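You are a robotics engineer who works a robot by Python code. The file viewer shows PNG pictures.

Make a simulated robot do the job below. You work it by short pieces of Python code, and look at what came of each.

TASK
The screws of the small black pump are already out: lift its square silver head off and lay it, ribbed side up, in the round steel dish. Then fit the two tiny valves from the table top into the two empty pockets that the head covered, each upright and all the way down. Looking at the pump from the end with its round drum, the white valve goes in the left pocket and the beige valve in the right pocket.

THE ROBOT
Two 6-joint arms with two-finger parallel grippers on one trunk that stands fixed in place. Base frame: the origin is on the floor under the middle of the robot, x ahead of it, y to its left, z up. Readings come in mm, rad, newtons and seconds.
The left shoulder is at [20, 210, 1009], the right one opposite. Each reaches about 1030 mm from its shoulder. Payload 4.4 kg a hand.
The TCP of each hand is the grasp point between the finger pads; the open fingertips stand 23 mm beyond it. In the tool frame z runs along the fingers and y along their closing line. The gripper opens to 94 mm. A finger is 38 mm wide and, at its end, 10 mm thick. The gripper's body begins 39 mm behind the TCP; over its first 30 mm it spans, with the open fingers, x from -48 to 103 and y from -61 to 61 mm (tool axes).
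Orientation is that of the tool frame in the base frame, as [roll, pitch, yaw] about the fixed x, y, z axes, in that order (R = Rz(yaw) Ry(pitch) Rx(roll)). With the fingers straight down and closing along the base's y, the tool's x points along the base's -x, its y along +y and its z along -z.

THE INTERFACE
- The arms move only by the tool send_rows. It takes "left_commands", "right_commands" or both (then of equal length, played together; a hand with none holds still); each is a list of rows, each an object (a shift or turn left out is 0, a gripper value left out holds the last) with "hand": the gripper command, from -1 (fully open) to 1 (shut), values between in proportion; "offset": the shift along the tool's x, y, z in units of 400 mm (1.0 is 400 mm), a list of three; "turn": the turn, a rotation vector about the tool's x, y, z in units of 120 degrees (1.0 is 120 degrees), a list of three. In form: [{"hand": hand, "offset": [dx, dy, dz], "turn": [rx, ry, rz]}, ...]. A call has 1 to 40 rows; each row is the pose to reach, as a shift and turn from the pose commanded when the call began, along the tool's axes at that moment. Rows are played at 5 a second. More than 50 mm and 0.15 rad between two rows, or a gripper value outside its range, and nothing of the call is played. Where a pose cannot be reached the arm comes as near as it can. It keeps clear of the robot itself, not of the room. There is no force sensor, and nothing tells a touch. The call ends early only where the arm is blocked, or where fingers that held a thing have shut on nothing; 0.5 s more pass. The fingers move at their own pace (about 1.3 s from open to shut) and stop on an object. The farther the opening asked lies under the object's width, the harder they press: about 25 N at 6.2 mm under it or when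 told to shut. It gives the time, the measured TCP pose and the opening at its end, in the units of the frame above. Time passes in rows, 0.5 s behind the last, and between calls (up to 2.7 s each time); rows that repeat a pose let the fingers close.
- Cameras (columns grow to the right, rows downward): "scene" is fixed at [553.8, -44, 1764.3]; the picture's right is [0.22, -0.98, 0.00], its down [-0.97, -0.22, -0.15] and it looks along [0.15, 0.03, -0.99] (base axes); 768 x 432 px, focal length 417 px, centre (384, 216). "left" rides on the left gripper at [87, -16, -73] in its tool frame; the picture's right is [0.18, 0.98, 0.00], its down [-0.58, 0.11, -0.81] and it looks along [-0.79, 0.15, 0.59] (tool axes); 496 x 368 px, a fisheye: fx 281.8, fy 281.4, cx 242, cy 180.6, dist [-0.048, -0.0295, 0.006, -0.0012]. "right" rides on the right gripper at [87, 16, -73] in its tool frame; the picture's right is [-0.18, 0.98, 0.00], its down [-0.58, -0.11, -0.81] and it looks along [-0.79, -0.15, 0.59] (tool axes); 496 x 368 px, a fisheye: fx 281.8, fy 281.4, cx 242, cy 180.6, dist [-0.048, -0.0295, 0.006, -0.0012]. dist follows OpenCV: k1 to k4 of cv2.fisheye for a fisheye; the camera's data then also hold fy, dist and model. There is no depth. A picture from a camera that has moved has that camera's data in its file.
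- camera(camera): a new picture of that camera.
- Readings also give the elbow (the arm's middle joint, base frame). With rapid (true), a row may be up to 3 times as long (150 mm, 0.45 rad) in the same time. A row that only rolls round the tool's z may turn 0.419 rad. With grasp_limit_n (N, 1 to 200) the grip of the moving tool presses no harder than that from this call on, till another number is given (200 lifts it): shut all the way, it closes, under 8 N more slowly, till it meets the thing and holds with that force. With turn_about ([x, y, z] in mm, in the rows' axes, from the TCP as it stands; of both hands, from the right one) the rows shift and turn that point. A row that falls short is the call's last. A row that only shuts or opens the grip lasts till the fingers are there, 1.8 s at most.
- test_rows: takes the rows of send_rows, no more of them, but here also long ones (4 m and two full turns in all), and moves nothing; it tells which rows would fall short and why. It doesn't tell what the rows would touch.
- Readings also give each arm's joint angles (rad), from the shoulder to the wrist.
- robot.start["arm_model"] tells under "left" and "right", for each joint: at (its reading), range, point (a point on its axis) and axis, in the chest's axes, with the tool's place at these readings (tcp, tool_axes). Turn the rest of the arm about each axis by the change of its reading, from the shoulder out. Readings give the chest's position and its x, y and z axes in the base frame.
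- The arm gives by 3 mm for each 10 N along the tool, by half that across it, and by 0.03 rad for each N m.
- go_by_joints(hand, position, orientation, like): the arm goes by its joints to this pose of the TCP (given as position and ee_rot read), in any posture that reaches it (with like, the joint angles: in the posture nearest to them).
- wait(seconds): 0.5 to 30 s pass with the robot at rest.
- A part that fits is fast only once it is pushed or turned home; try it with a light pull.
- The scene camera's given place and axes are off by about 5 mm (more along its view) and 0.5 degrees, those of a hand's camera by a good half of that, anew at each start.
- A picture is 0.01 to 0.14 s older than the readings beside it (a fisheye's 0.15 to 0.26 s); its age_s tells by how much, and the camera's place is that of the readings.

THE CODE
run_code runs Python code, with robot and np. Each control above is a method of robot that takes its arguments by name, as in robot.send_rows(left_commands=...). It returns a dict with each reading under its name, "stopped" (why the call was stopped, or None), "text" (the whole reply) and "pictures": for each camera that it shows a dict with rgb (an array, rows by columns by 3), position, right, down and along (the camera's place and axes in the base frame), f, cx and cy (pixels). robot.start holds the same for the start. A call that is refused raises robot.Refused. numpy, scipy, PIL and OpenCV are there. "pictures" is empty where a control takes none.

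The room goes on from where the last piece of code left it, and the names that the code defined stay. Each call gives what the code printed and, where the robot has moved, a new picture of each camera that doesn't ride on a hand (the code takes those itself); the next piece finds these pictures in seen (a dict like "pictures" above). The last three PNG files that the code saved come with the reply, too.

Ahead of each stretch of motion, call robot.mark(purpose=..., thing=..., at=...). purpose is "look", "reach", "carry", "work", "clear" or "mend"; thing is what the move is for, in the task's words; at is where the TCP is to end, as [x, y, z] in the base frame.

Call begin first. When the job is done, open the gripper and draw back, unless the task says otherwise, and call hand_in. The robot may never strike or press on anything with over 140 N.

Request:
begin()

```text
The code runs in /workdir/runs/start0.
t: 0.0
left_position: [639.1, 334.2, 1137.2]
left_ee_rot: [-3.138, 0.002, 3.14]
left_opening: 94.1
left_joint angles: [-0.086, 0.463, 0.0, 1.475, -0.367, 1.255, 0.209]
left_elbow: [264.0, 327.6, 1391.6]
right_position: [648.4, -296.8, 1137.1]
right_ee_rot: [3.141, 0.001, 3.141]
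right_opening: 93.8
right_joint angles: [-0.14, 0.494, 0.0, 1.456, -0.365, 1.264, 0.264]
right_elbow: [274.8, -306.9, 1390.5]
chest position: [0.2, -0.2, 1008.7]
chest axes: [[1.0, 0.0, 0.0], [0.0, 1.0, 0.0], [0.0, 0.0, 1.0]]
at 0 s; pictures: scene
```

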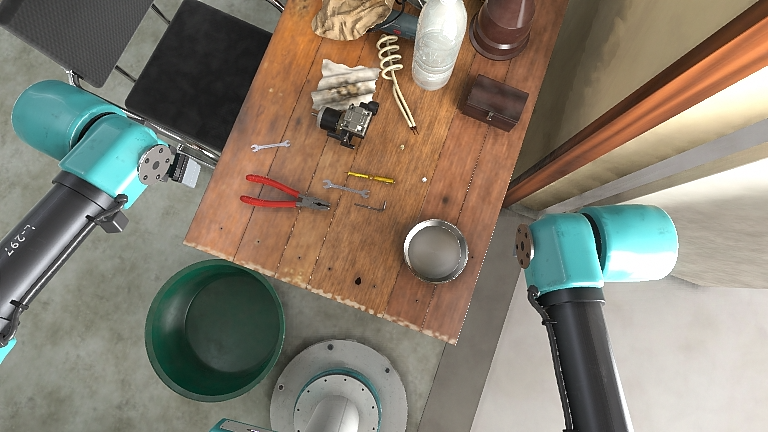

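```python
import cv2, json
from PIL import Image
print(robot.start.keys())
print(json.dumps(robot.start['arm_model'],default=str))
P={}
for c in ['scene','left','right']:
    r=robot.camera(camera=c)
    P[c]=r['pictures'][c]
    print({k:v for k,v in P[c].items() if k!='rgb'})
print(r['text'])
def crop(p,box,s,name):
    im=Image.fromarray(p['rgb'] if isinstance(p,dict) else p).crop(box)
    im.resize((int(im.width*s),int(im.height*s)),Image.BICUBIC).save(name)
crop(P['scene'],(290,70,490,300),5,'s.png')
crop(P['left'],(0,0,496,368),2,'l.png')
crop(P['right'],(0,0,496,368),2,'r.png')
```

```text
dict_keys(['stopped', 'text', 't', 'left_position', 'left_ee_rot', 'left_opening', 'left_joint angles', 'left_elbow', 'right_position', 'right_ee_rot', 'right_opening', 'right_joint angles', 'right_elbow', 'chest position', 'chest axes', 'pictures', 'arm_model'])
{"left": {"at": [-0.08622, 0.46251, 0.0, 1.47515, -0.36634, 1.25472, 0.20892], "range": [[-2.25147, 2.25147], [-1.46608, 2.05949], [0.0, 0.0], [0.03491, 2.56563], [-2.86234, 2.86234], [-2.00713, 2.00713], [-3.00197, 3.00197]], "point": [[20.0, 148.4, -167.7], [20.0, 209.6, 0.0], [82.4, 247.6, 119.8], [264.5, 327.0, 383.1], [389.4, 315.4, 382.9], [638.3, 334.5, 304.8], [638.4, 334.4, 234.8]], "axis": [[0.0, 0.3429, 0.9394], [0.0861, 0.9359, -0.3416], [0.0, 0.0, 0.0], [0.0861, 0.9359, -0.3416], [-0.93, 0.1985, 0.3095], [0.2084, 0.978, -0.0011], [-0.0012, 0.0014, 1.0]], "slides": [false, false, false, false, false, false, false], "tcp": [638.5, 334.2, 127.8], "tool_axes": [[-1.0, 0.001, -0.0012], [0.001, 1.0, -0.0014], [0.0012, -0.0014, -1.0]]}, "right": {"at": [-0.14015, 0.49393, 0.0, 1.45595, -0.36425, 1.26275, 0.26407], "range": [[-2.25147, 2.25147], [-1.46608, 2.05949], [0.0, 0.0], [0.03491, 2.56563], [-2.86234, 2.86234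], [-2.00713, 2.00713], [-3.00197, 3.00197]], "point": [[20.0, -148.4, -167.7], [20.0, -209.6, 0.0], [85.8, -243.2, 119.2], [275.2, -310.3, 380.9], [399.3, -291.9, 381.4], [649.4, -297.4, 305.1], [649.4, -297.4, 235.1]], "axis": [[0.0, 0.3429, -0.9394], [-0.1397, 0.9302, 0.3395], [0.0, 0.0, 0.0], [-0.1397, 0.9302, 0.3395], [0.9199, 0.2488, -0.3031], [-0.261, 0.9653, 0.0001], [0.0, 0.0001, -1.0]], "slides": [false, false, false, false, false, false, false], "tcp": [649.4, -297.4, 128.1], "tool_axes": [[-1.0, 0.0, 0.0], [0.0, 1.0, 0.0001], [0.0, 0.0001, -1.0]]}}
{'position': array([ 553.8,  -44. , 1764.3]), 'right': array([ 0.2179, -0.976 ,  0.    ]), 'down': array([-0.9651, -0.2155, -0.1489]), 'along': array([ 0.1453,  0.0324, -0.9889]), 'f': 416.8, 'cx': 384.0, 'cy': 216.0, 'age_s': 0.029}
{'position': array([ 552.6,  318.4, 1208.8]), 'right': array([-0.1839,  0.983 , -0.001 ]), 'down': array([0.5799, 0.1093, 0.8073]), 'along': array([ 0.7937,  0.1478, -0.5901]), 'f': 281.8, 'cx': 242.0, 'cy': 180.6, 'fy': 281.4, 'dist': array([-0.048 , -0.0295,  0.006 , -0.0012]), 'model': 'fisheye', 'age_s': 0.22}
{'position': array([ 562.5, -280.7, 1209.5]), 'right': array([ 1.847e-01,  9.828e-01, -2.000e-04]), 'down': array([ 0.5809, -0.1089,  0.8066]), 'along': array([ 0.7927, -0.1491, -0.5911]), 'f': 281.8, 'cx': 242.0, 'cy': 180.6, 'fy': 281.4, 'dist': array([-0.048 , -0.0295,  0.006 , -0.0012]), 'model': 'fisheye', 'age_s': 0.247}
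taken
at 0 s; pictures: s.png, l.png, r.png
```

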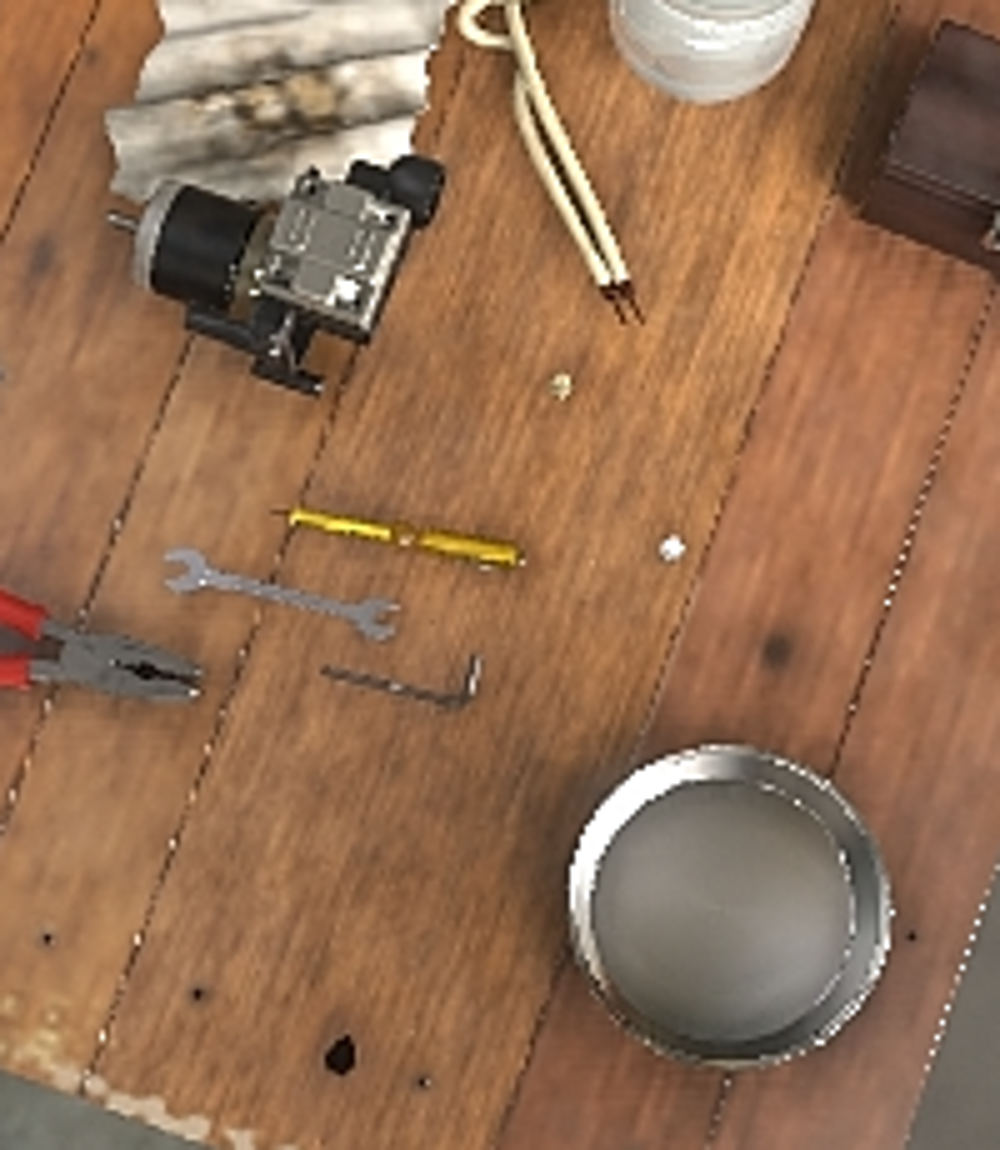

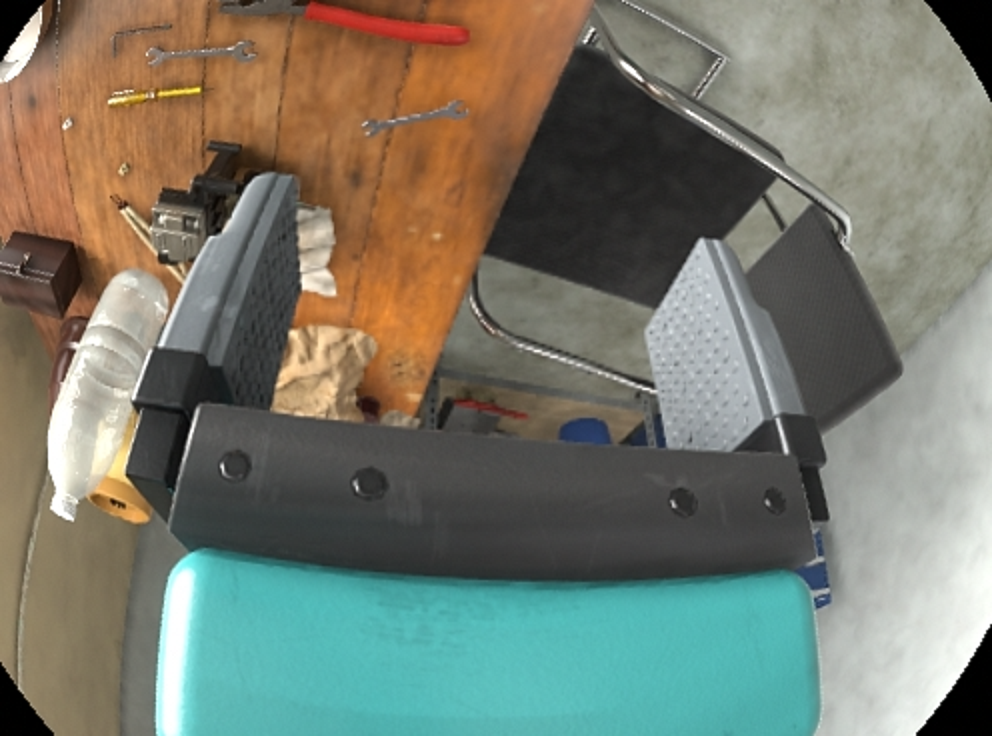

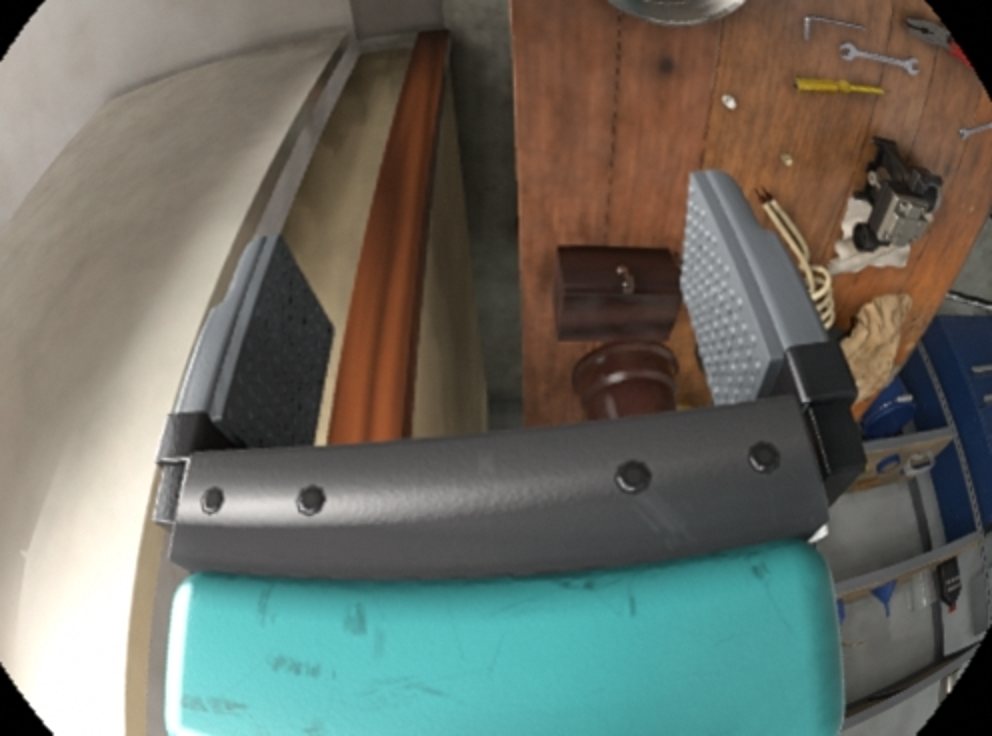

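```python
from scipy.spatial.transform import Rotation as Rot
from scipy.optimize import least_squares
def ray(p,u,v):
    if p.get('model')=='fisheye':
        K=np.array([[p['f'],0,p['cx']],[0,p['fy'],p['cy']],[0,0,1.]])
        xd=(u-p['cx'])/p['f']; yd=(v-p['cy'])/p['fy']; td=np.hypot(xd,yd); k=p['dist']; th=td
        for _ in range(30):
            f=th*(1+k[0]*th**2+k[1]*th**4+k[2]*th**6+k[3]*th**8)-td
            df=1+3*k[0]*th**2+5*k[1]*th**4+7*k[2]*th**6+9*k[3]*th**8
            th-=f/df
        s=np.sin(th)/max(td,1e-9); d=np.array([xd*s,yd*s,np.cos(th)])
    else:
        d=np.array([(u-p['cx'])/p['f'],(v-p['cy'])/p['f'],1])
    D=d[0]*np.array(p['right'])+d[1]*np.array(p['down'])+d[2]*np.array(p['along'])
    return np.array(p['position'],float),D/np.linalg.norm(D)
def proj(p,X):
    X=np.atleast_2d(np.array(X,float))-np.array(p['position'])
    x=X@np.array(p['right']);y=X@np.array(p['down']);z=X@np.array(p['along'])
    if p.get('model')=='fisheye':
        r=np.hypot(x,y);th=np.arctan2(r,z);k=p['dist']
        td=th*(1+k[0]*th**2+k[1]*th**4+k[2]*th**6+k[3]*th**8)
        o=np.c_[p['cx']+p['f']*td*x/r,p['cy']+p['fy']*td*y/r]
    else:
        o=np.c_[p['cx']+p['f']*x/z,p['cy']+p['f']*y/z]
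    return o
def onz(p,u,v,z):
    o,d=ray(p,u,v); return o+d*(z-o[2])/d[2]
def tri(obs):
    A=np.zeros((3,3));b=np.zeros(3)
    for p,u,v in obs:
        o,d=ray(p,u,v);M=np.eye(3)-np.outer(d,d);A+=M;b+=M@o
    X=np.linalg.solve(A,b)
    return X,[np.round(proj(p,X)[0]-[u,v],1).tolist() for p,u,v in obs]
np.set_printoptions(precision=3,suppress=True)
S,L,R_=P['scene'],P['left'],P['right']
print('white',tri([(S,290+672/5-.5,70+548/5-.5),(L,68/2-.5,123/2-.5),(R_,729/2-.5,101/2-.5)]))
print('beige',tri([(S,290+561/5-.5,70+385/5-.5),(L,124/2-.5,169/2-.5),(R_,787/2-.5,159/2-.5)]))
print('yellow mid',tri([(S,290+405/5-.5,70+539/5-.5),(L,153/2-.5,95/2-.5),(R_,844/2-.5,88/2-.5)]))
print('allen corner',tri([(S,290+467/5-.5,70+703/5-.5),(L,114/2-.5,35/2-.5),(R_,806/2-.5,17/2-.5)]))
crop(S,(305,90,385,155),12,'s.png')
crop(L,(60,60,150,145),10,'l.png')
crop(R_,(405,60,485,145),10,'r.png')
```

```text
white (array([811.936, -92.465, 754.84 ]), [[1.8, 1.3], [1.0, -0.3], [1.7, 1.1]])
beige (array([881.828, -19.997, 755.639]), [[1.4, 1.1], [1.0, -0.1], [1.0, 1.0]])
yellow mid (array([786.914,  38.409, 758.615]), [[1.5, 1.1], [1.2, -0.1], [1.1, 1.0]])
allen corner (array([713.879,  -9.792, 750.231]), [[1.7, 1.5], [1.2, 0.1], [1.5, 1.1]])
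at 0 s; pictures: s.png, l.png, r.png
```

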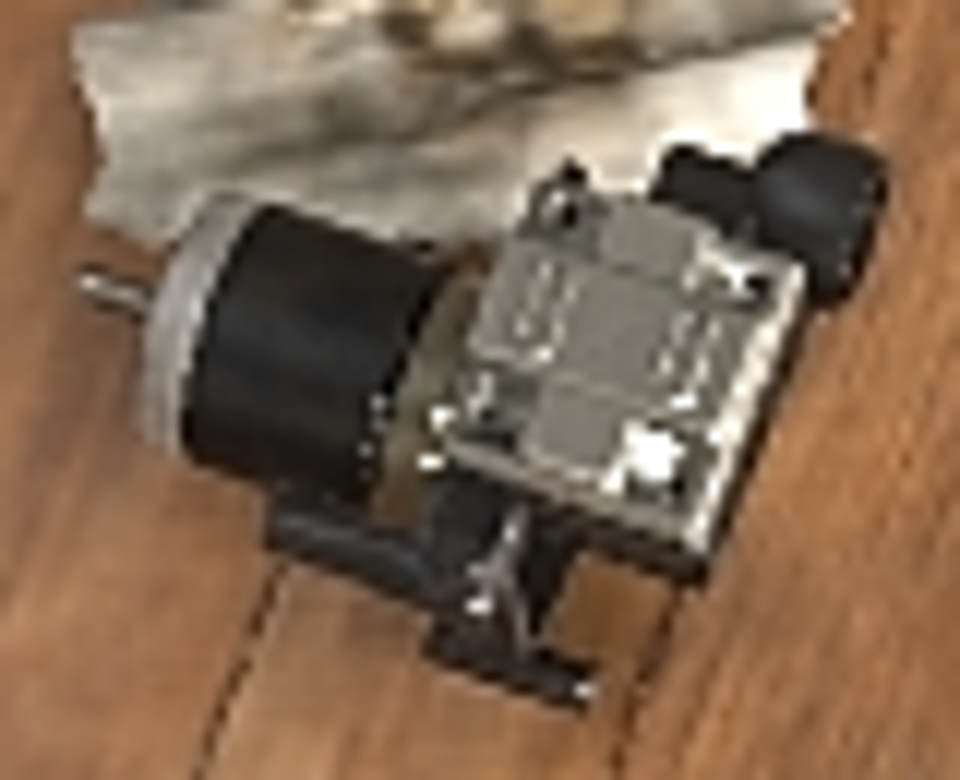

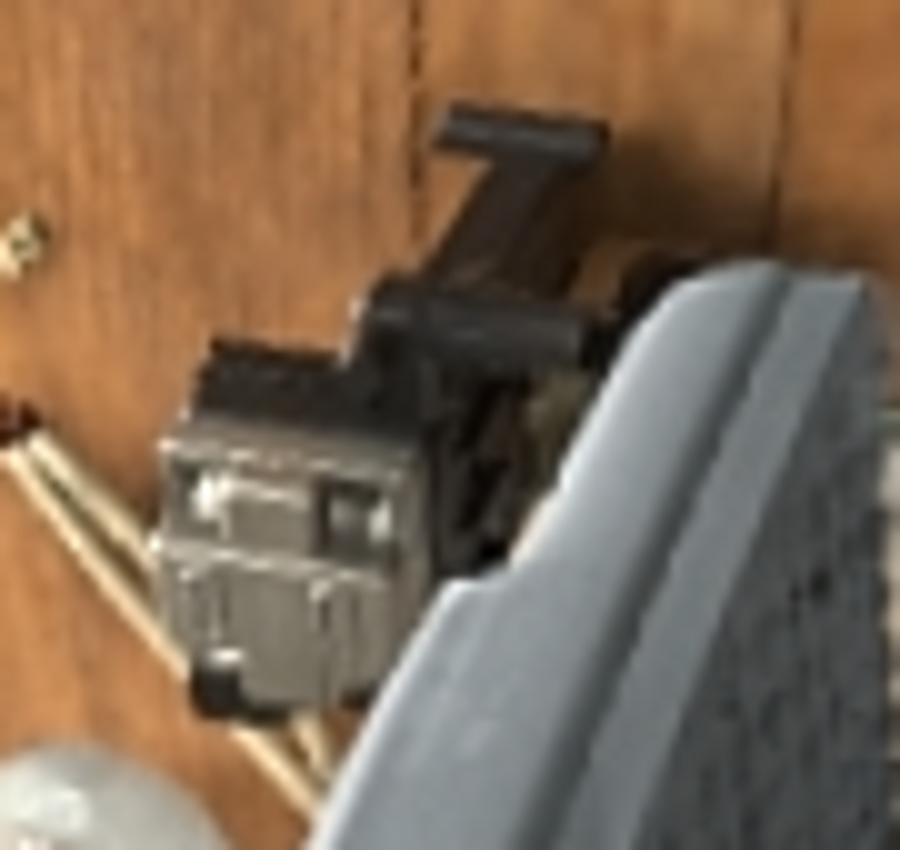

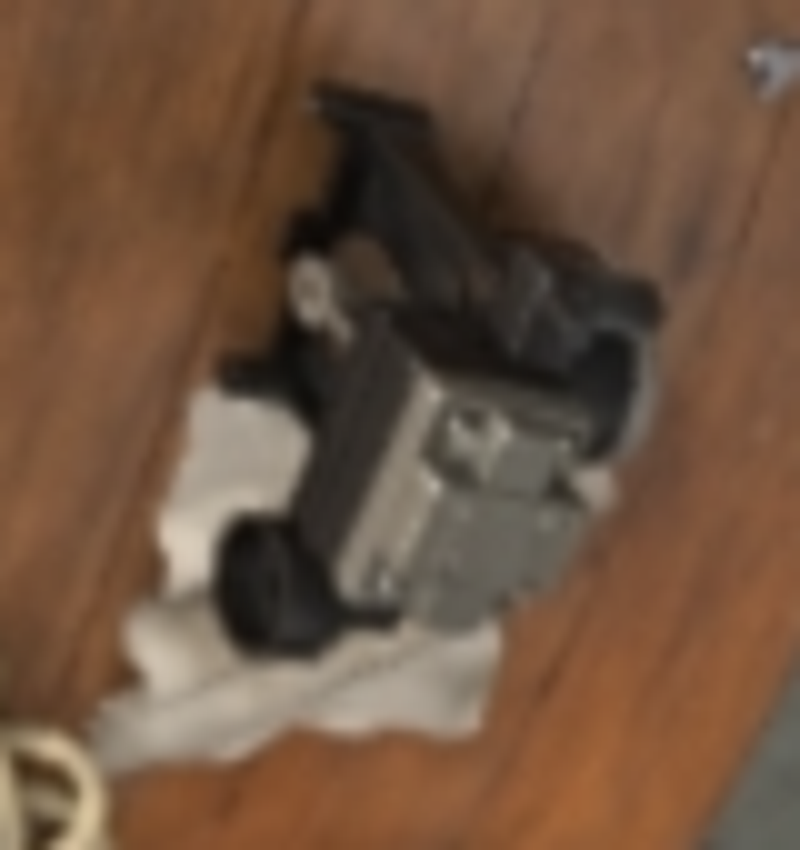

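```python
fs=lambda u,v:(S,305+u/12-.5,90+v/12-.5)
fl=lambda u,v:(L,60+u/10-.5,60+v/10-.5)
fr=lambda u,v:(R_,405+u/10-.5,60+v/10-.5)
print('near-right',tri([fs(700,535),fl(170,445),fr(432,385)]))
print('near-left',tri([fs(445,445),fl(415,480),fr(590,430)]))
print('far-right',tri([fs(800,272),fr(348,590)]))
print('boss nr',tri([fs(655,458),fl(210,492),fr(465,430)]))
print('top centre',tri([fs(610,335),fl(270,630),fr(485,560)]))
print('knob',tri([fs(815,210),fr(275,585)]))
print('foot',tri([fs(590,692),fl(440,125),fr(318,97)]))
for z in (850,860): print([onz(*fs(*q),z) for q in [(700,535),(445,445),(800,272),(555,170)]])
print('shaft',onz(*fs(85,280),795),'drum',onz(*fs(310,355),820))
for z in (752,780):
  print('dish',[onz(S,290+u/5-.5,70+v/5-.5,z) for u,v in [(730,905),(570,890),(891,915),(730,744),(735,1066),(722,910),(592,905),(853,915)]])
print('bottle base',onz(S,432,70,752), 'top', tri([(L,65/2,507/2),(S,447,-20)]))
```

```text
near-right (array([862.12 ,  71.976, 845.476]), [[1.1, 1.0], [1.1, -0.7], [0.7, 1.6]])
near-left (array([869.343, 124.114, 846.361]), [[1.0, 0.7], [0.9, -0.1], [0.5, 0.7]])
far-right (array([921.691,  69.455, 838.37 ]), [[-0.3, 0.3], [-0.2, 0.3]])
boss nr (array([871.428,  82.249, 849.587]), [[1.3, 2.1], [1.7, -0.1], [0.6, 2.0]])
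top centre (array([895.072,  93.857, 858.767]), [[2.2, 0.2], [1.3, -0.9], [1.4, 0.7]])
knob (array([946.855,  72.747, 809.683]), [[-0.2, 0.2], [-0.1, 0.2]])
foot (array([852.465,  96.292, 755.096]), [[1.7, 1.8], [1.6, 0.1], [0.9, 1.5]])
[array([862.41 ,  74.446, 850.   ]), array([869.252, 126.024, 850.   ]), array([917.882,  67.56 , 850.   ]), array([927.728, 118.224, 850.   ])]
[array([859.034,  73.15 , 860.   ]), array([865.802, 124.165, 860.   ]), array([913.9 ,  66.34, 860.  ]), array([923.638, 116.45 , 860.   ])]
shaft [906.401 215.943 795.   ] drum [891.882 162.001 820.   ]
dish [array([ 647.161, -151.206,  752.   ]), array([637.359, -73.908, 752.   ]), array([ 659.423, -228.355,  752.   ]), array([ 724.506, -135.423,  752.   ]), array([ 572.095, -168.97 ,  752.   ]), array([ 643.942, -147.903,  752.   ]), array([632.572, -85.861, 752.   ]), array([ 655.409, -210.374,  752.   ])]
dish [array([ 644.578, -148.24 ,  780.   ]), array([635.048, -73.08 , 780.   ]), array([ 656.502, -223.256,  780.   ]), array([ 719.784, -132.895,  780.   ]), array([ 571.589, -165.513,  780.   ]), array([ 641.448, -145.029,  780.   ]), array([630.393, -84.703, 780.   ]), array([ 652.598, -205.772,  780.   ])]
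bottle base [1103.269  -48.876  752.   ] top (array([1095.974,  -45.067, 1076.353]), [[2.5, 3.3], [2.4, 5.1]])
at 0 s; pictures: none, as the robot has not moved
```

```python
AM=robot.start['arm_model']; CH=np.array(robot.start['chest position'])
def fk(side,q):
    m=AM[side];R=np.eye(3);t=np.zeros(3)
    for i in range(7):
        a=np.array(m['axis'][i]);
        if np.linalg.norm(a)<.5: continue
        Ri=Rot.from_rotvec(a/np.linalg.norm(a)*(q[i]-m['at'][i])).as_matrix();p=np.array(m['point'][i])
        t=t+R@(p-Ri@p);R=R@Ri
    return R@np.array(m['tcp'])+t+CH, R@np.array(m['tool_axes']).T
def ik(side,pos,Rm,q0=None):
    m=AM[side];idx=[0,1,3,4,5,6];q0=np.array(m['at'] if q0 is None else q0,float)
    lo=np.array(m['range'])[idx,0];hi=np.array(m['range'])[idx,1]
    def f(x):
        q=np.zeros(7);q[idx]=x;p,R=fk(side,q)
        return np.r_[p-pos,200*Rot.from_matrix(R@Rm.T).as_rotvec()]
    s=least_squares(f,np.clip(q0[idx],lo+1e-4,hi-1e-4),bounds=(lo,hi));q=np.zeros(7);q[idx]=s.x
    return q,np.linalg.norm(s.fun)
R0=np.diag([-1.,1,-1])
def ori(yaw,tilt,flip=False):
    R=Rot.from_euler('z',yaw,degrees=True).as_matrix()@Rot.from_euler('y',-tilt,degrees=True).as_matrix()@R0
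    return R@np.diag([-1.,-1,1]) if flip else R
for t in (10,15,18,20,22,25,30):
    print(t,ik('left',np.array([908-20*np.sin(np.radians(t)),93,860]),ori(-7,t)), ik('left',np.array([882-20*np.sin(np.radians(t)),-20,775]),ori(-14,t)))
for t in (20,25,30):
    print('flip',t,ik('left',np.array([900,93,860]),ori(-7,t,True),[0,.9,0,.6,-.3,1.2,-2.9]),ik('left',np.array([900,93,860]),ori(-7,t,True),[0,.9,0,.6,2.7,-1.2,0]))
def pose(r,side='left'):
    return np.array(r[side+'_position'],float),Rot.from_euler('xyz',r[side+'_ee_rot']).as_matrix()
p0,Rl=pose(robot.start)
def toolcam(p,pos,R):
    q=dict(p);q['position']=R.T@(p['position']-pos)
    for k in('right','down','along'):q[k]=R.T@p[k]
    return q
LT=toolcam(L,p0,Rl);print({k:LT[k] for k in('position','right','down','along')})
def ony(p,u,v,y):
    o,d=ray(p,u,v); return o+d*(y-o[1])/d[1]
crop(L,(310,105,420,235),8,'a.png');crop(L,(60,75,170,215),8,'b.png')
```

```text
10 (array([-0.211,  1.5  ,  0.   ,  0.27 , -0.377,  1.25 ,  0.151]), np.float64(10.022858882332539)) (array([-0.302,  1.637,  0.   ,  0.271, -0.377,  1.154,  0.163]), np.float64(8.728970294780249))
15 (array([-0.21 ,  1.418,  0.   ,  0.462, -0.403,  1.093,  0.198]), np.float64(1.3019853501343377e-13)) (array([-0.3  ,  1.542,  0.   ,  0.5  , -0.417,  0.972,  0.226]), np.float64(3.108106144432107e-12))
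18 (array([-0.208,  1.342,  0.   ,  0.647, -0.444,  0.943,  0.257]), np.float64(2.555240110373747e-13)) (array([-0.298,  1.475,  0.   ,  0.668, -0.468,  0.829,  0.29 ]), np.float64(2.0001184082157472e-13))
20 (array([-0.207,  1.308,  0.   ,  0.732, -0.474,  0.863,  0.292]), np.float64(2.3886915430191117e-11)) (array([-0.297,  1.444,  0.   ,  0.75 , -0.507,  0.75 ,  0.333]), np.float64(3.3664489039787714e-13))
22 (array([-0.206,  1.281,  0.   ,  0.806, -0.508,  0.789,  0.33 ]), np.float64(1.9187611707447357e-13)) (array([-0.294,  1.419,  0.   ,  0.822, -0.552,  0.677,  0.38 ]), np.float64(3.646524875425527e-12))
25 (array([-0.203,  1.246,  0.   ,  0.903, -0.57 ,  0.685,  0.395]), np.float64(1.375688124108097e-13)) (array([-0.29 ,  1.387,  0.   ,  0.918, -0.638,  0.573,  0.467]), np.float64(3.3314774353846255e-13))
30 (array([-0.194,  1.2  ,  0.   ,  1.046, -0.722,  0.524,  0.545]), np.float64(3.220363526065855e-13)) (array([-0.274,  1.343,  0.   ,  1.067, -0.869,  0.415,  0.691]), np.float64(3.1534061671908914e-13))
flip 20 (array([-0.208,  1.303,  0.   ,  0.746, -0.478,  0.856, -2.844]), np.float64(3.5536458484893044e-12)) (array([-0.052,  1.337,  0.   ,  0.518,  2.77 , -0.973,  0.03 ]), np.float64(7.371747774650848e-13))
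flip 25 (array([-0.203,  1.248,  0.   ,  0.899, -0.569,  0.686, -2.749]), np.float64(3.923330113027076e-13)) (array([-0.049,  1.278,  0.   ,  0.663,  2.739, -0.805,  0.073]), np.float64(3.757104944448552e-13))
flip 30 (array([-0.194,  1.206,  0.   ,  1.031, -0.712,  0.531, -2.608]), np.float64(3.4300546527706683e-13)) (array([-0.047,  1.237,  0.   ,  0.768,  2.698, -0.658,  0.118]), np.float64(2.987861641071898e-13))
{'position': array([ 86.331, -16.195, -71.715]), 'right': array([ 0.185,  0.983, -0.003]), 'down': array([-0.581,  0.107, -0.807]), 'along': array([-0.792,  0.151,  0.591])}
at 0 s; pictures: a.png, b.png
```

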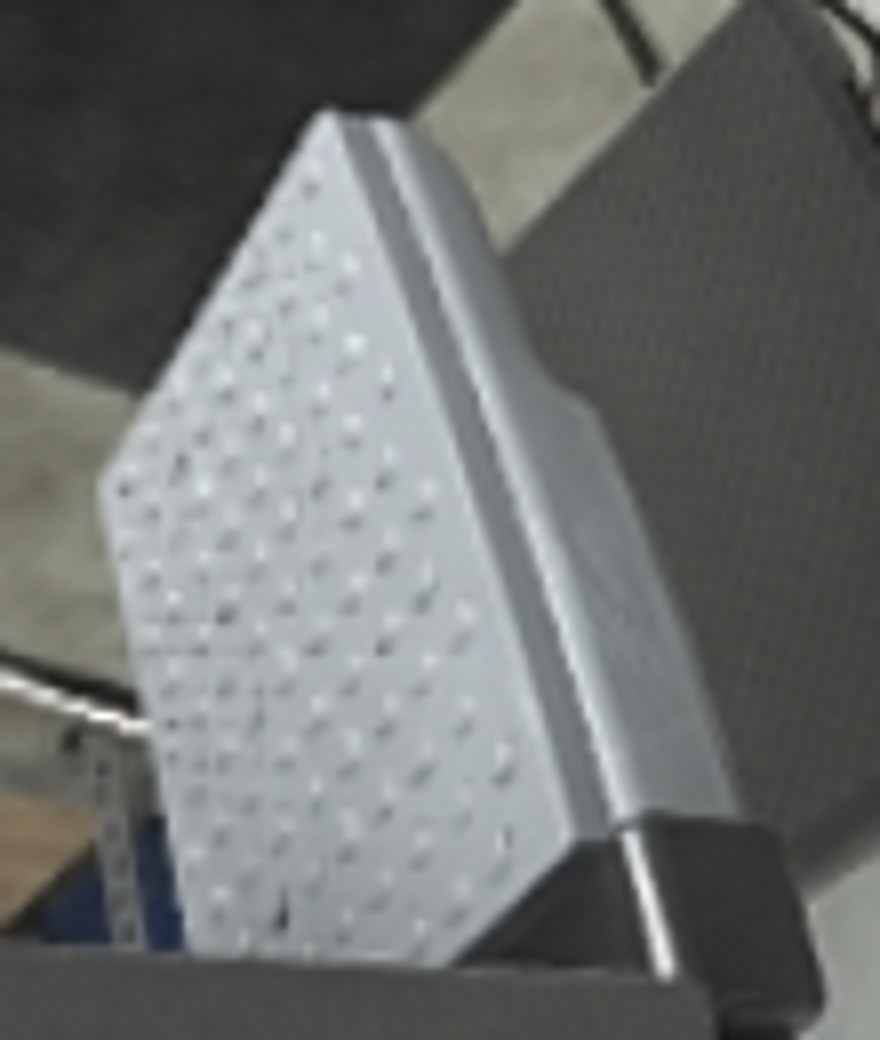

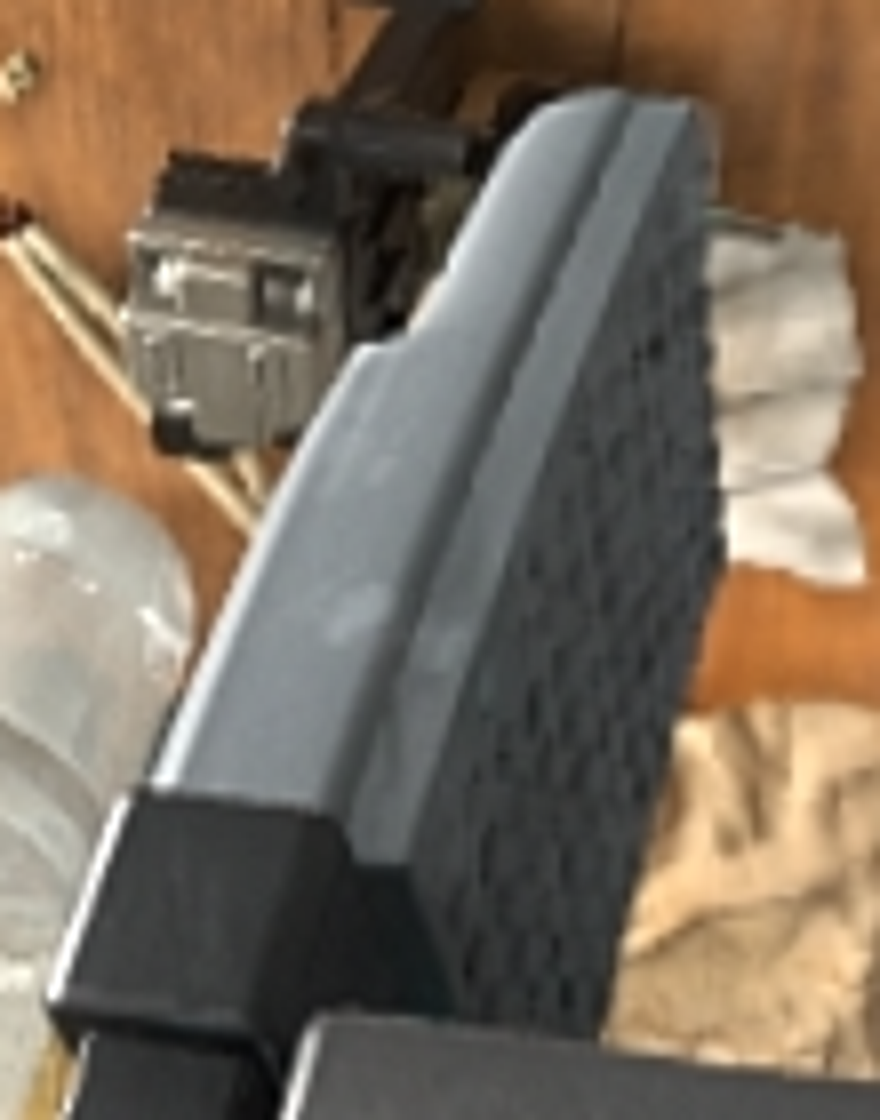

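```python
for u,v in [(328,108),(97,485),(570,840),(190,950)]:
    print(ony(LT,310+u/8-.5,105+v/8-.5,47.05))
for u,v in [(697,98),(728,560),(410,868),(605,1030)]:
    print(ony(LT,60+u/8-.5,75+v/8-.5,-47.05))
for i in range(3):
    r=robot.camera(camera='left');print({k:v for k,v in r.items() if k!='pictures'},r['pictures']['left']['position'],r['pictures']['left']['along'])
print([a for a in dir(robot) if not a.startswith('_')])
print(robot.start['left_position'],robot.start['left_ee_rot'])
```

```text
[18.526 47.05  20.894]
[-16.904  47.05   21.42 ]
[ 18.118  47.05  -26.903]
[-16.947  47.05  -13.719]
[  7.486 -47.05   36.279]
[-34.601 -47.05   37.325]
[  7.401 -47.05  -19.957]
[-33.673 -47.05   -3.211]
{'stopped': None, 'text': 'taken', 'taken': ''} [ 552.6  318.4 1208.8] [ 0.794  0.148 -0.59 ]
{'stopped': None, 'text': 'taken', 'taken': ''} [ 552.6  318.4 1208.8] [ 0.794  0.148 -0.59 ]
{'stopped': None, 'text': 'taken', 'taken': ''} [ 552.6  318.4 1208.8] [ 0.794  0.148 -0.59 ]
['Refused', 'start']
[639.1, 334.2, 1137.2] [-3.138, 0.002, 3.14]
at 0 s; pictures: none, as the robot has not moved
```

```python
from scipy.spatial.transform import Slerp
from scipy.interpolate import CubicSpline
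CMD={'p':np.array([638.8,334.2,1136.9]),'R':np.array(AM['left']['tool_axes']).T,'w':94.}
CMD['R']=Rot.from_matrix(CMD['R']).as_matrix()
LOG=[];PIC=[]
def path_pts(pts,rad):
    pts=[np.array(p,float) for p in pts];out=[pts[0]]
    for i in range(1,len(pts)-1):
        a,b,c=pts[i-1],pts[i],pts[i+1]
        la,lc=np.linalg.norm(a-b),np.linalg.norm(c-b)
        rr=rad[i-1] if hasattr(rad,'__len__') else rad
        ra=min(rr,la*(.95 if i==1 else .5));rc=min(rr,lc*(.95 if i==len(pts)-2 else .5))
        A=b+(a-b)/la*ra;C=b+(c-b)/lc*rc
        for t in np.linspace(0,1,20): out.append((1-t)**2*A+2*t*(1-t)*b+t*t*C)
    out.append(pts[-1]);return np.array(out)
def plan(p,R=None,w=None,via=(),step=35,rad=40,rwin=(0,1),wwin=(0,1),n=None):
    R=CMD['R'] if R is None else R; w=CMD['w'] if w is None else w
    pp=path_pts([CMD['p'],*via,p],rad);s=np.r_[0,np.cumsum(np.linalg.norm(np.diff(pp,axis=0),axis=1))]
    rv=Rot.from_matrix(CMD['R'].T@R).as_rotvec()
    if n is None: n=int(max(2,np.ceil(1.5*s[-1]/step),np.ceil(1.5*np.linalg.norm(rv)/(rwin[1]-rwin[0])/.11)))
    n=min(n,40);rows=[]
    for i in range(1,n+1):
        t=i/n;e=t*t*(3-2*t)
        X=np.array([np.interp(e*s[-1],s,pp[:,k]) for k in range(3)])
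        er=np.clip((e-rwin[0])/(rwin[1]-rwin[0]),0,1);ew=np.clip((e-wwin[0])/(wwin[1]-wwin[0]),0,1)
        rows.append({'hand':float(np.clip(1-2*(CMD['w']+(w-CMD['w'])*ew)/94,-1,1)),'offset':(CMD['R'].T@(X-CMD['p'])/400).tolist(),'turn':(rv*er/np.radians(120)).tolist()})
    return rows,(np.array(p,float),R,w)
def go(p,R=None,w=None,limit=None,**k):
    rows,(p,R,w)=plan(p,R,w,**k)
    kw={} if limit is None else {'grasp_limit_n':limit}
    r=robot.send_rows(left_commands=rows,**kw)
    CMD.update(p=p,R=R,w=w);pm,Rm=pose(r)
    LOG.append(dict(cp=p.copy(),cR=R.copy(),p=pm,R=Rm,w=r['left_opening'],q=r['left_joint angles']))
    print('t',r['t'],'stopped',r['stopped'],'cmd',p,'meas-cmd',pm-p,'rot err',Rot.from_matrix(Rm@R.T).as_rotvec(),'open',r['left_opening'],'q',r['left_joint angles'])
    if r['stopped']: print(r['text'])
    return r
def snap(name='l.png',n=4,s=2.5):
    ps=[robot.camera(camera='left')['pictures']['left'] for _ in range(n)]
    p=dict(ps[-1]);p['rgb']=np.mean([q['rgb'].astype(float) for q in ps],0).round().astype(np.uint8)
    p['log']=LOG[-1];PIC.append(p);crop(p,(0,0,496,368),s,name)
    T=toolcam(p,LOG[-1]['p'],LOG[-1]['R']);print('pic',len(PIC)-1,'cam in tool',T['position'],T['along'],'diff',np.abs(ps[0]['rgb'].astype(float)-ps[-1]['rgb']).mean())
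    return p
L['log']=dict(cp=CMD['p'].copy(),cR=CMD['R'].copy(),p=p0,R=Rl,w=94.1,q=robot.start['left_joint angles']);PIC.append(L)
tgt=[848,100,945];Rh=ori(-7,18)
print(robot.test_rows(left_commands=plan(tgt,Rh,80)[0])['text'])
robot.mark(purpose='reach',thing='square silver head',at=[886,96,868])
r=go(tgt,Rh,80,via=[[800,115,1000]],rad=80,step=42)
print(r['text']);snap()
```

```text
every row is in reach
t 3.3 stopped None cmd [848. 100. 945.] meas-cmd [-2.4 -0.4  0.5] rot err [-0.     0.003  0.002] open 81.1 q [-0.25, 1.052, 0.0, 1.077, -0.503, 0.836, 0.382]
t: 3.3
left_position: [845.6, 99.6, 945.5]
left_ee_rot: [-3.141, 0.311, 3.022]
left_opening: 81.1
left_joint angles: [-0.25, 1.052, 0.0, 1.077, -0.503, 0.836, 0.382]
left_elbow: [433.4, 179.5, 1226.8]
right_position: [648.4, -296.8, 1137.1]
right_ee_rot: [3.141, 0.001, 3.141]
right_opening: 93.8
right_joint angles: [-0.14, 0.494, 0.0, 1.456, -0.365, 1.264, 0.264]
right_elbow: [274.8, -306.9, 1390.5]
left joints allow a turn about the tool's z of: [3.316, -2.618]
chest position: [0.2, -0.2, 1008.7]
chest axes: [[1.0, 0.0, 0.0], [0.0, 1.0, 0.0], [0.0, 0.0, 1.0]]
pic 1 cam in tool [ 87.383 -16.212 -71.984] [-0.794  0.148  0.59 ] diff 2.8480379266012155
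at 3 s; pictures: scene, l.png
```

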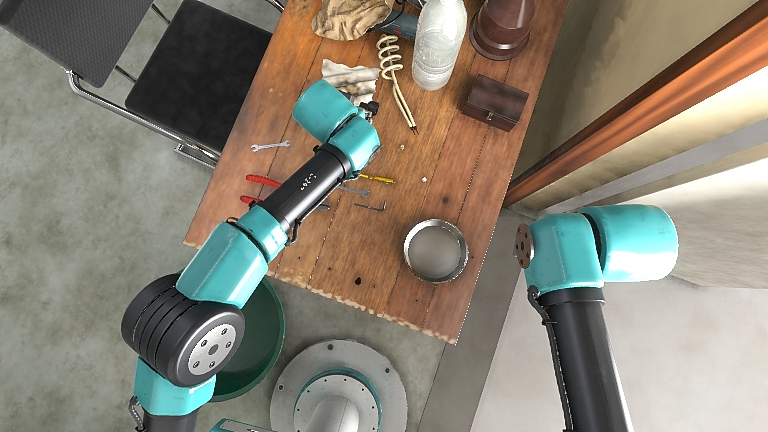

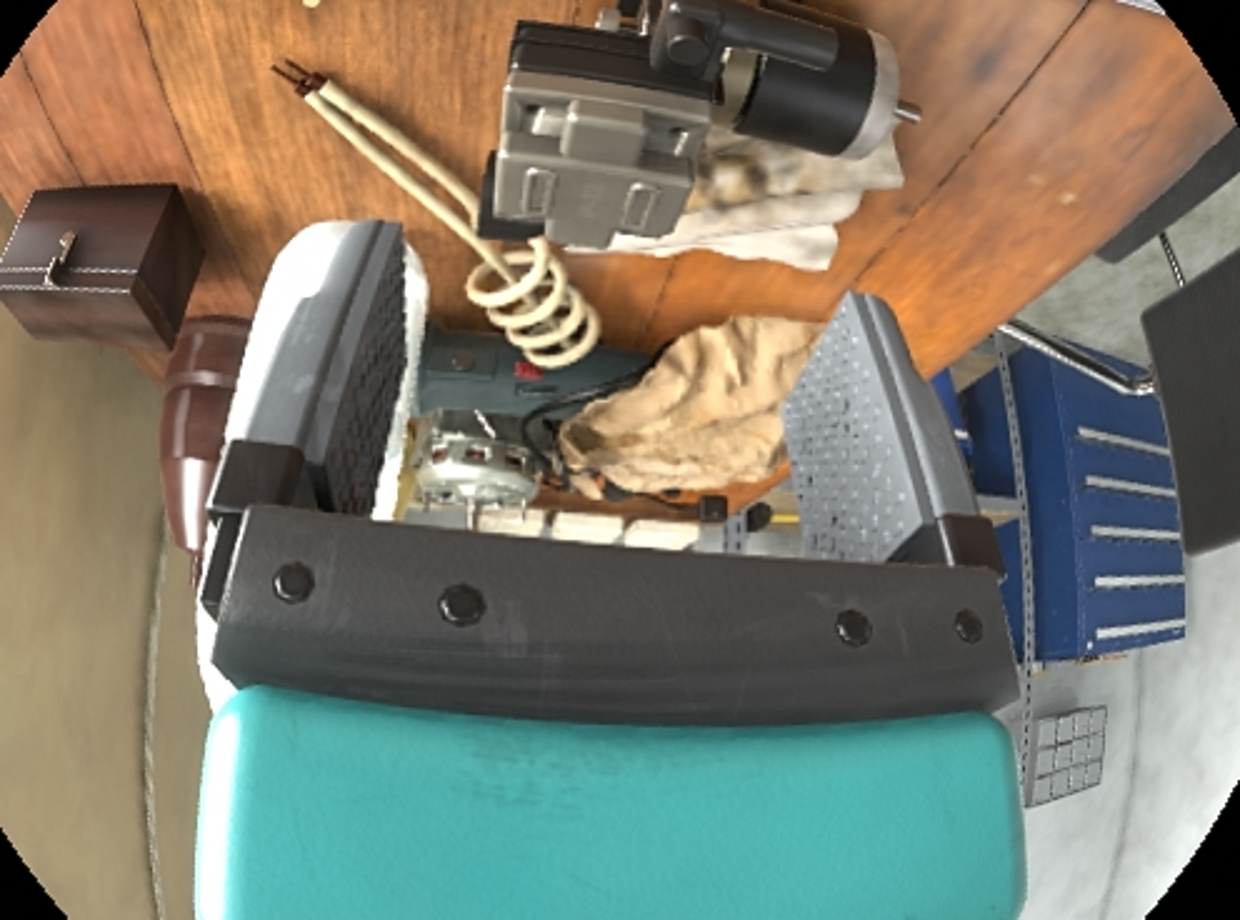

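```python
def virt(p,X,span,name=None,size=(1000,800)):
    o=np.array(p['position'],float);a=np.array(X,float)-o;D=np.linalg.norm(a);a/=D
    r=np.cross(a,[0,0,1.]);r/=np.linalg.norm(r);d=np.cross(a,r);f=size[0]*D/span
    u,v=np.meshgrid(np.arange(size[0]),np.arange(size[1]))
    dirs=a+((u-size[0]/2)/f)[...,None]*r+((v-size[1]/2)/f)[...,None]*d
    m=proj(p,o+100*dirs.reshape(-1,3)).reshape(size[1],size[0],2).astype(np.float32)
    im=cv2.remap(p['rgb'],m[...,0],m[...,1],cv2.INTER_CUBIC)
    q=dict(position=o,right=r,down=d,along=a,f=f,cx=size[0]/2,cy=size[1]/2,rgb=im,src=p,map=m)
    if name: Image.fromarray(im).save(name)
    return q
def src(V,u,v):
    o,d=ray(V,u,v);return proj(V['src'],o+100*d)[0]
V1=virt(PIC[1],[890,96,845],110,'v.png')
crop(PIC[1],(300,105,410,235),8,'a.png');crop(PIC[1],(75,75,185,215),8,'b.png')
```

```text
at 3 s; pictures: v.png, a.png, b.png
```

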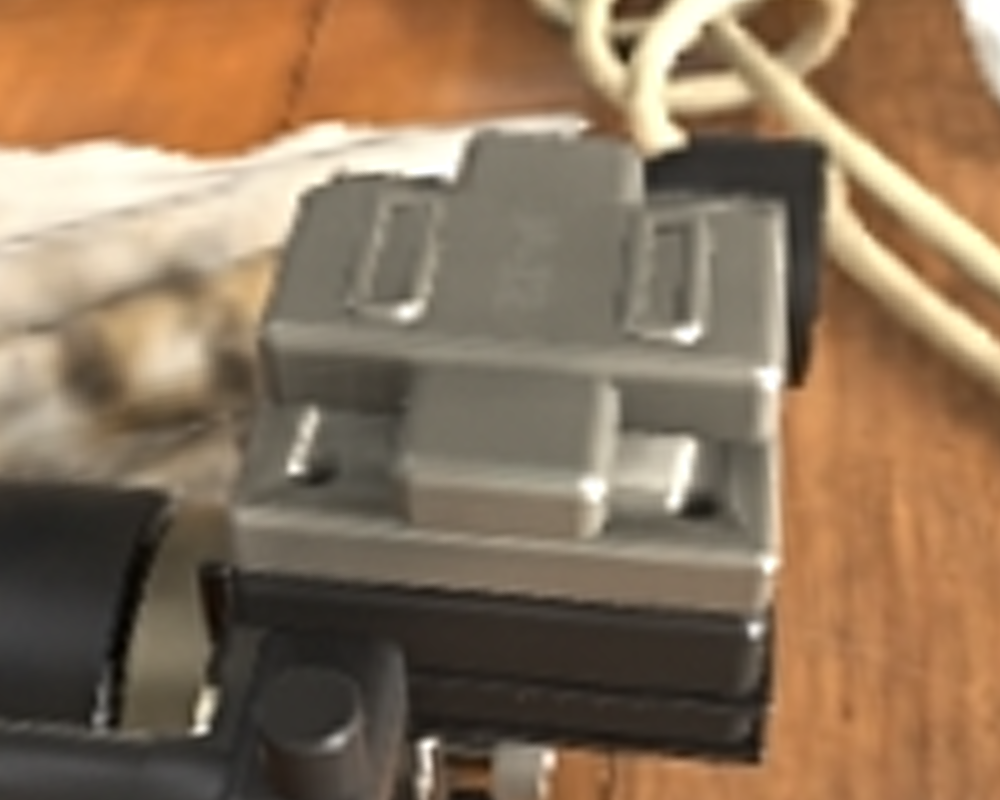

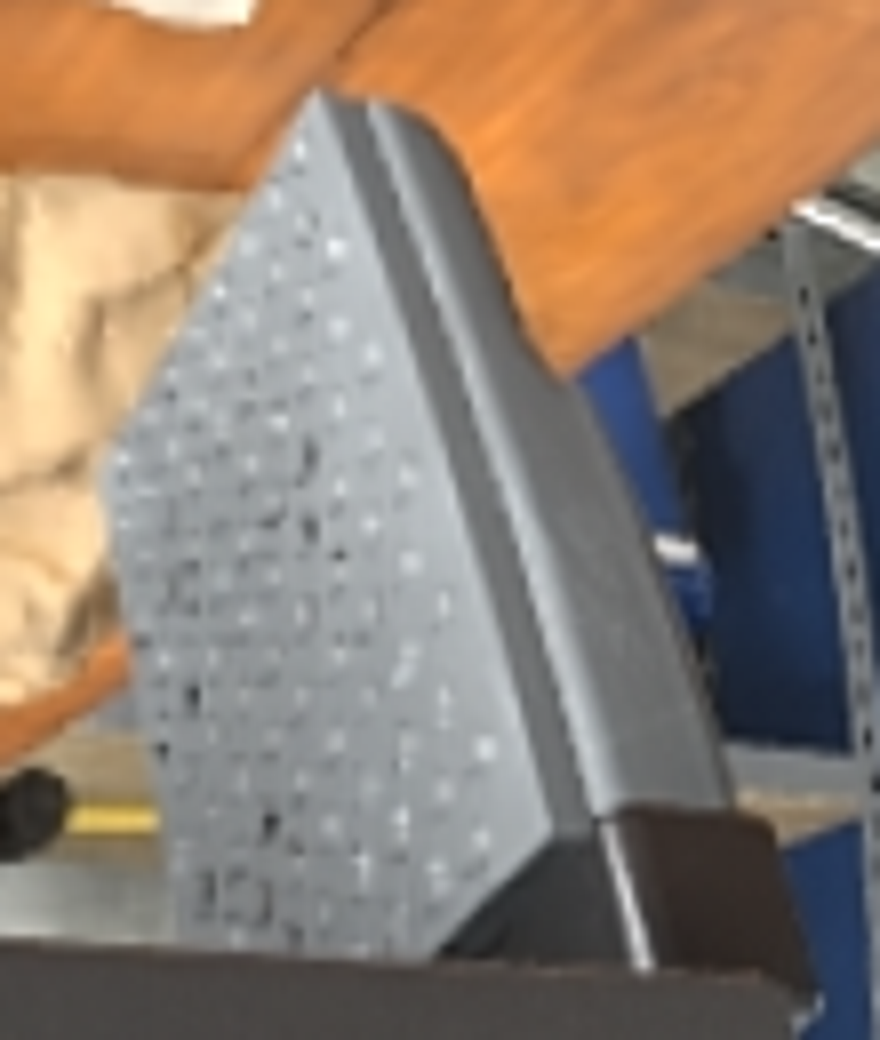

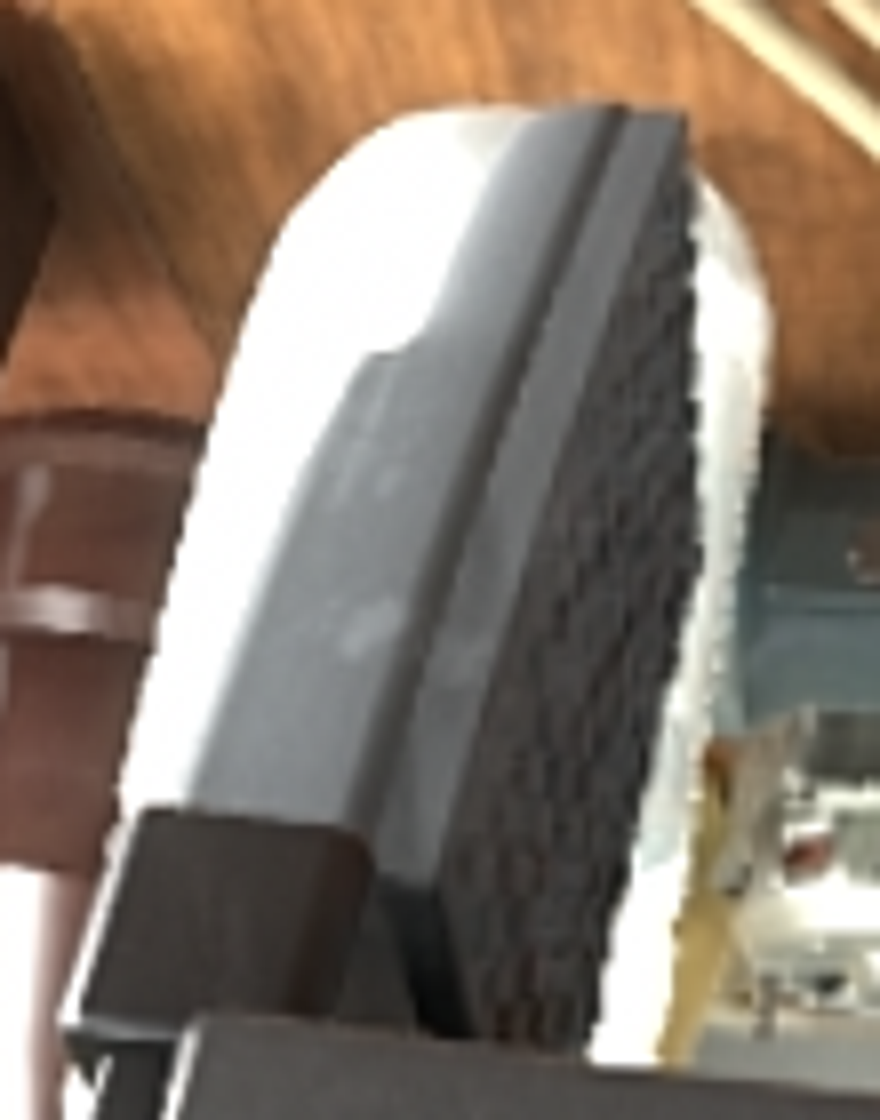

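```python
Ts=[toolcam(p,p['log']['p'],p['log']['R']) for p in PIC]
CN=dict(Ts[0]);CN['position']=np.array([86.9,-16.2,-72.6])
Mn=Rot.from_matrix([np.c_[t['right'],t['down'],t['along']] for t in Ts]).mean().as_matrix();print(Mn.T)
def camT(x):
    q=dict(CN);q['position']=CN['position']+x[:3];M=Rot.from_rotvec(x[3:6]).as_matrix()@Mn
    q['right'],q['down'],q['along']=M.T;return q
# (opening, side, xsign, tip?, u, v)
c8=lambda x0,y0,u,v:(x0+u/8-.5,y0+v/8-.5)
PAD=[(94.1,1,1,1,*c8(310,105,328,106)),(94.1,1,-1,1,*c8(310,105,95,485)),(94.1,1,1,0,*c8(310,105,572,840)),
(94.1,-1,1,1,*c8(60,75,697,98)),(94.1,-1,-1,1,*c8(60,75,728,560)),(94.1,-1,1,0,*c8(60,75,410,868)),
(81.1,1,1,1,*c8(300,105,320,88)),(81.1,1,-1,1,*c8(300,105,100,470)),(81.1,1,1,0,*c8(300,105,553,835)),
(81.1,-1,1,1,*c8(75,75,686,113)),(81.1,-1,-1,1,*c8(75,75,703,570)),(81.1,-1,1,0,*c8(75,75,430,885))]
def padres(x):
    q=camT(x);o=[]
    for w,s,xs,tip,u,v in PAD:
        o+=list(proj(q,[xs*x[6],s*(w/2+x[8]),23 if tip else x[7]])[0]-[u,v])
    return np.array(o)
def f(x): return np.r_[padres(x)/.4,x[:3]/3,x[3:6]/.005,(x[6]-19)/.3,x[8]/.4]
s=least_squares(f,np.r_[np.zeros(6),19,-24,0]);XC=s.x;print(XC,padres(XC));print(np.sqrt(np.diag(np.linalg.inv(s.jac.T@s.jac))))
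def toolof(p):
    M=Rot.from_matrix(np.c_[p['right'],p['down'],p['along']]).as_matrix();R=M@Mn.T
    return p['position']-R@CN['position'],R
def cor(p,x=None):
    x=XC if x is None else x
    pos,R=toolof(p);T=camT(x);q=dict(p);q['position']=pos+R@T['position']
    for k in('right','down','along'):q[k]=R@T[k]
    return q
C0,C1=cor(PIC[0]),cor(PIC[1])
fl=lambda u,v:(C0,60+u/10-.5,60+v/10-.5)
f1=lambda u,v:(C1,*src(V1,u,v))
print('near-right',tri([fs(700,535),fl(170,445),fr(432,385),f1(768,565)]))
print('near-left',tri([fs(445,445),fl(415,480),fr(590,430),f1(238,515)]))
print('top nr',tri([fs(718,437),fl(160,545),fr(435,487),f1(768,376)]))
print('top nl',tri([fs(470,345),fl(392,578),fr(585,510),f1(272,330)]))
for z in (843,846,849): print(z,[onz(*f1(*q),z) for q in [(778,565),(230,512)]])
for z in (853,856,859): print(z,[onz(*f1(*q),z) for q in [(782,378),(262,328),(786,205),(300,190)]])
```

```text
[[ 0.184  0.983 -0.001]
 [-0.581  0.108 -0.807]
 [-0.793  0.149  0.591]]
[  4.091  -2.598  -2.702   0.001  -0.002   0.003  18.678 -28.169   0.607] [ 0.041 -0.096  0.819  0.13   0.27   0.266 -0.203  0.328 -0.324  0.054
 -0.424 -0.065 -0.413 -0.516 -0.109  0.548 -0.566 -0.111  0.363 -0.57
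 -0.37  -0.021  0.814  0.085]
[0.667 0.311 0.784 0.002 0.003 0.002 0.155 0.405 0.305]
near-right (array([858.927,  68.67 , 849.562]), [[2.1, 2.0], [1.5, -0.1], [0.9, 1.7], [2.4, 0.7]])
near-left (array([866.653, 121.017, 849.423]), [[1.9, 1.6], [1.6, 0.4], [0.6, 0.7], [1.2, 1.5]])
top nr (array([874.972,  67.963, 860.441]), [[2.3, 2.0], [1.5, 0.2], [0.9, 1.2], [2.3, 1.0]])
top nl (array([882.105, 118.202, 859.723]), [[2.2, 2.2], [1.9, 0.6], [0.6, 1.5], [1.5, 0.3]])
843 [array([864.115,  64.793, 843.   ]), array([871.836, 122.09 , 843.   ])]
846 [array([861.439,  65.397, 846.   ]), array([869.001, 121.513, 846.   ])]
849 [array([858.762,  66.001, 849.   ]), array([866.165, 120.937, 849.   ])]
853 [array([881.749,  63.416, 853.   ]), array([890.044, 119.438, 853.   ]), array([911.925,  59.529, 853.   ]), array([915.059, 117.109, 853.   ])]
856 [array([878.485,  64.094, 856.   ]), array([886.596, 118.877, 856.   ]), array([907.994,  60.293, 856.   ]), array([911.058, 116.6  , 856.   ])]
859 [array([875.221,  64.773, 859.   ]), array([883.149, 118.316, 859.   ]), array([904.062,  61.058, 859.   ]), array([907.057, 116.091, 859.   ])]
at 3 s; pictures: none, as the robot has not moved
```

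```python
print([toolof(p)[0]-p['log']['cp'] for p in PIC])
Rh=ori(-7.5,18)
robot.mark(purpose='reach',thing='square silver head',at=[890,90,872])
r=go([890.5,90.5,894],Rh,72,via=[[886,91.5,912]],rad=25,step=22)
p=snap();print(toolof(p)[0]-CMD['p'])
C2=cor(p);V2=virt(C2,[890,91,850],120,'v.png')
```

```text
[array([ 0.786,  0.207, -0.64 ]), array([-2.633, -0.593, -0.155])]
t 4.8 stopped None cmd [890.5  90.5 894. ] meas-cmd [-0.8 -0.5 -1.8] rot err [-0.001  0.    -0.001] open 72.4 q [-0.227, 1.255, 0.0, 0.764, -0.456, 0.922, 0.283]
pic 2 cam in tool [ 87.359 -15.729 -72.729] [-0.793  0.15   0.591] diff 1.6427561798737729
[-1.233  0.12  -1.869]
at 5 s; pictures: scene, l.png, v.png
```

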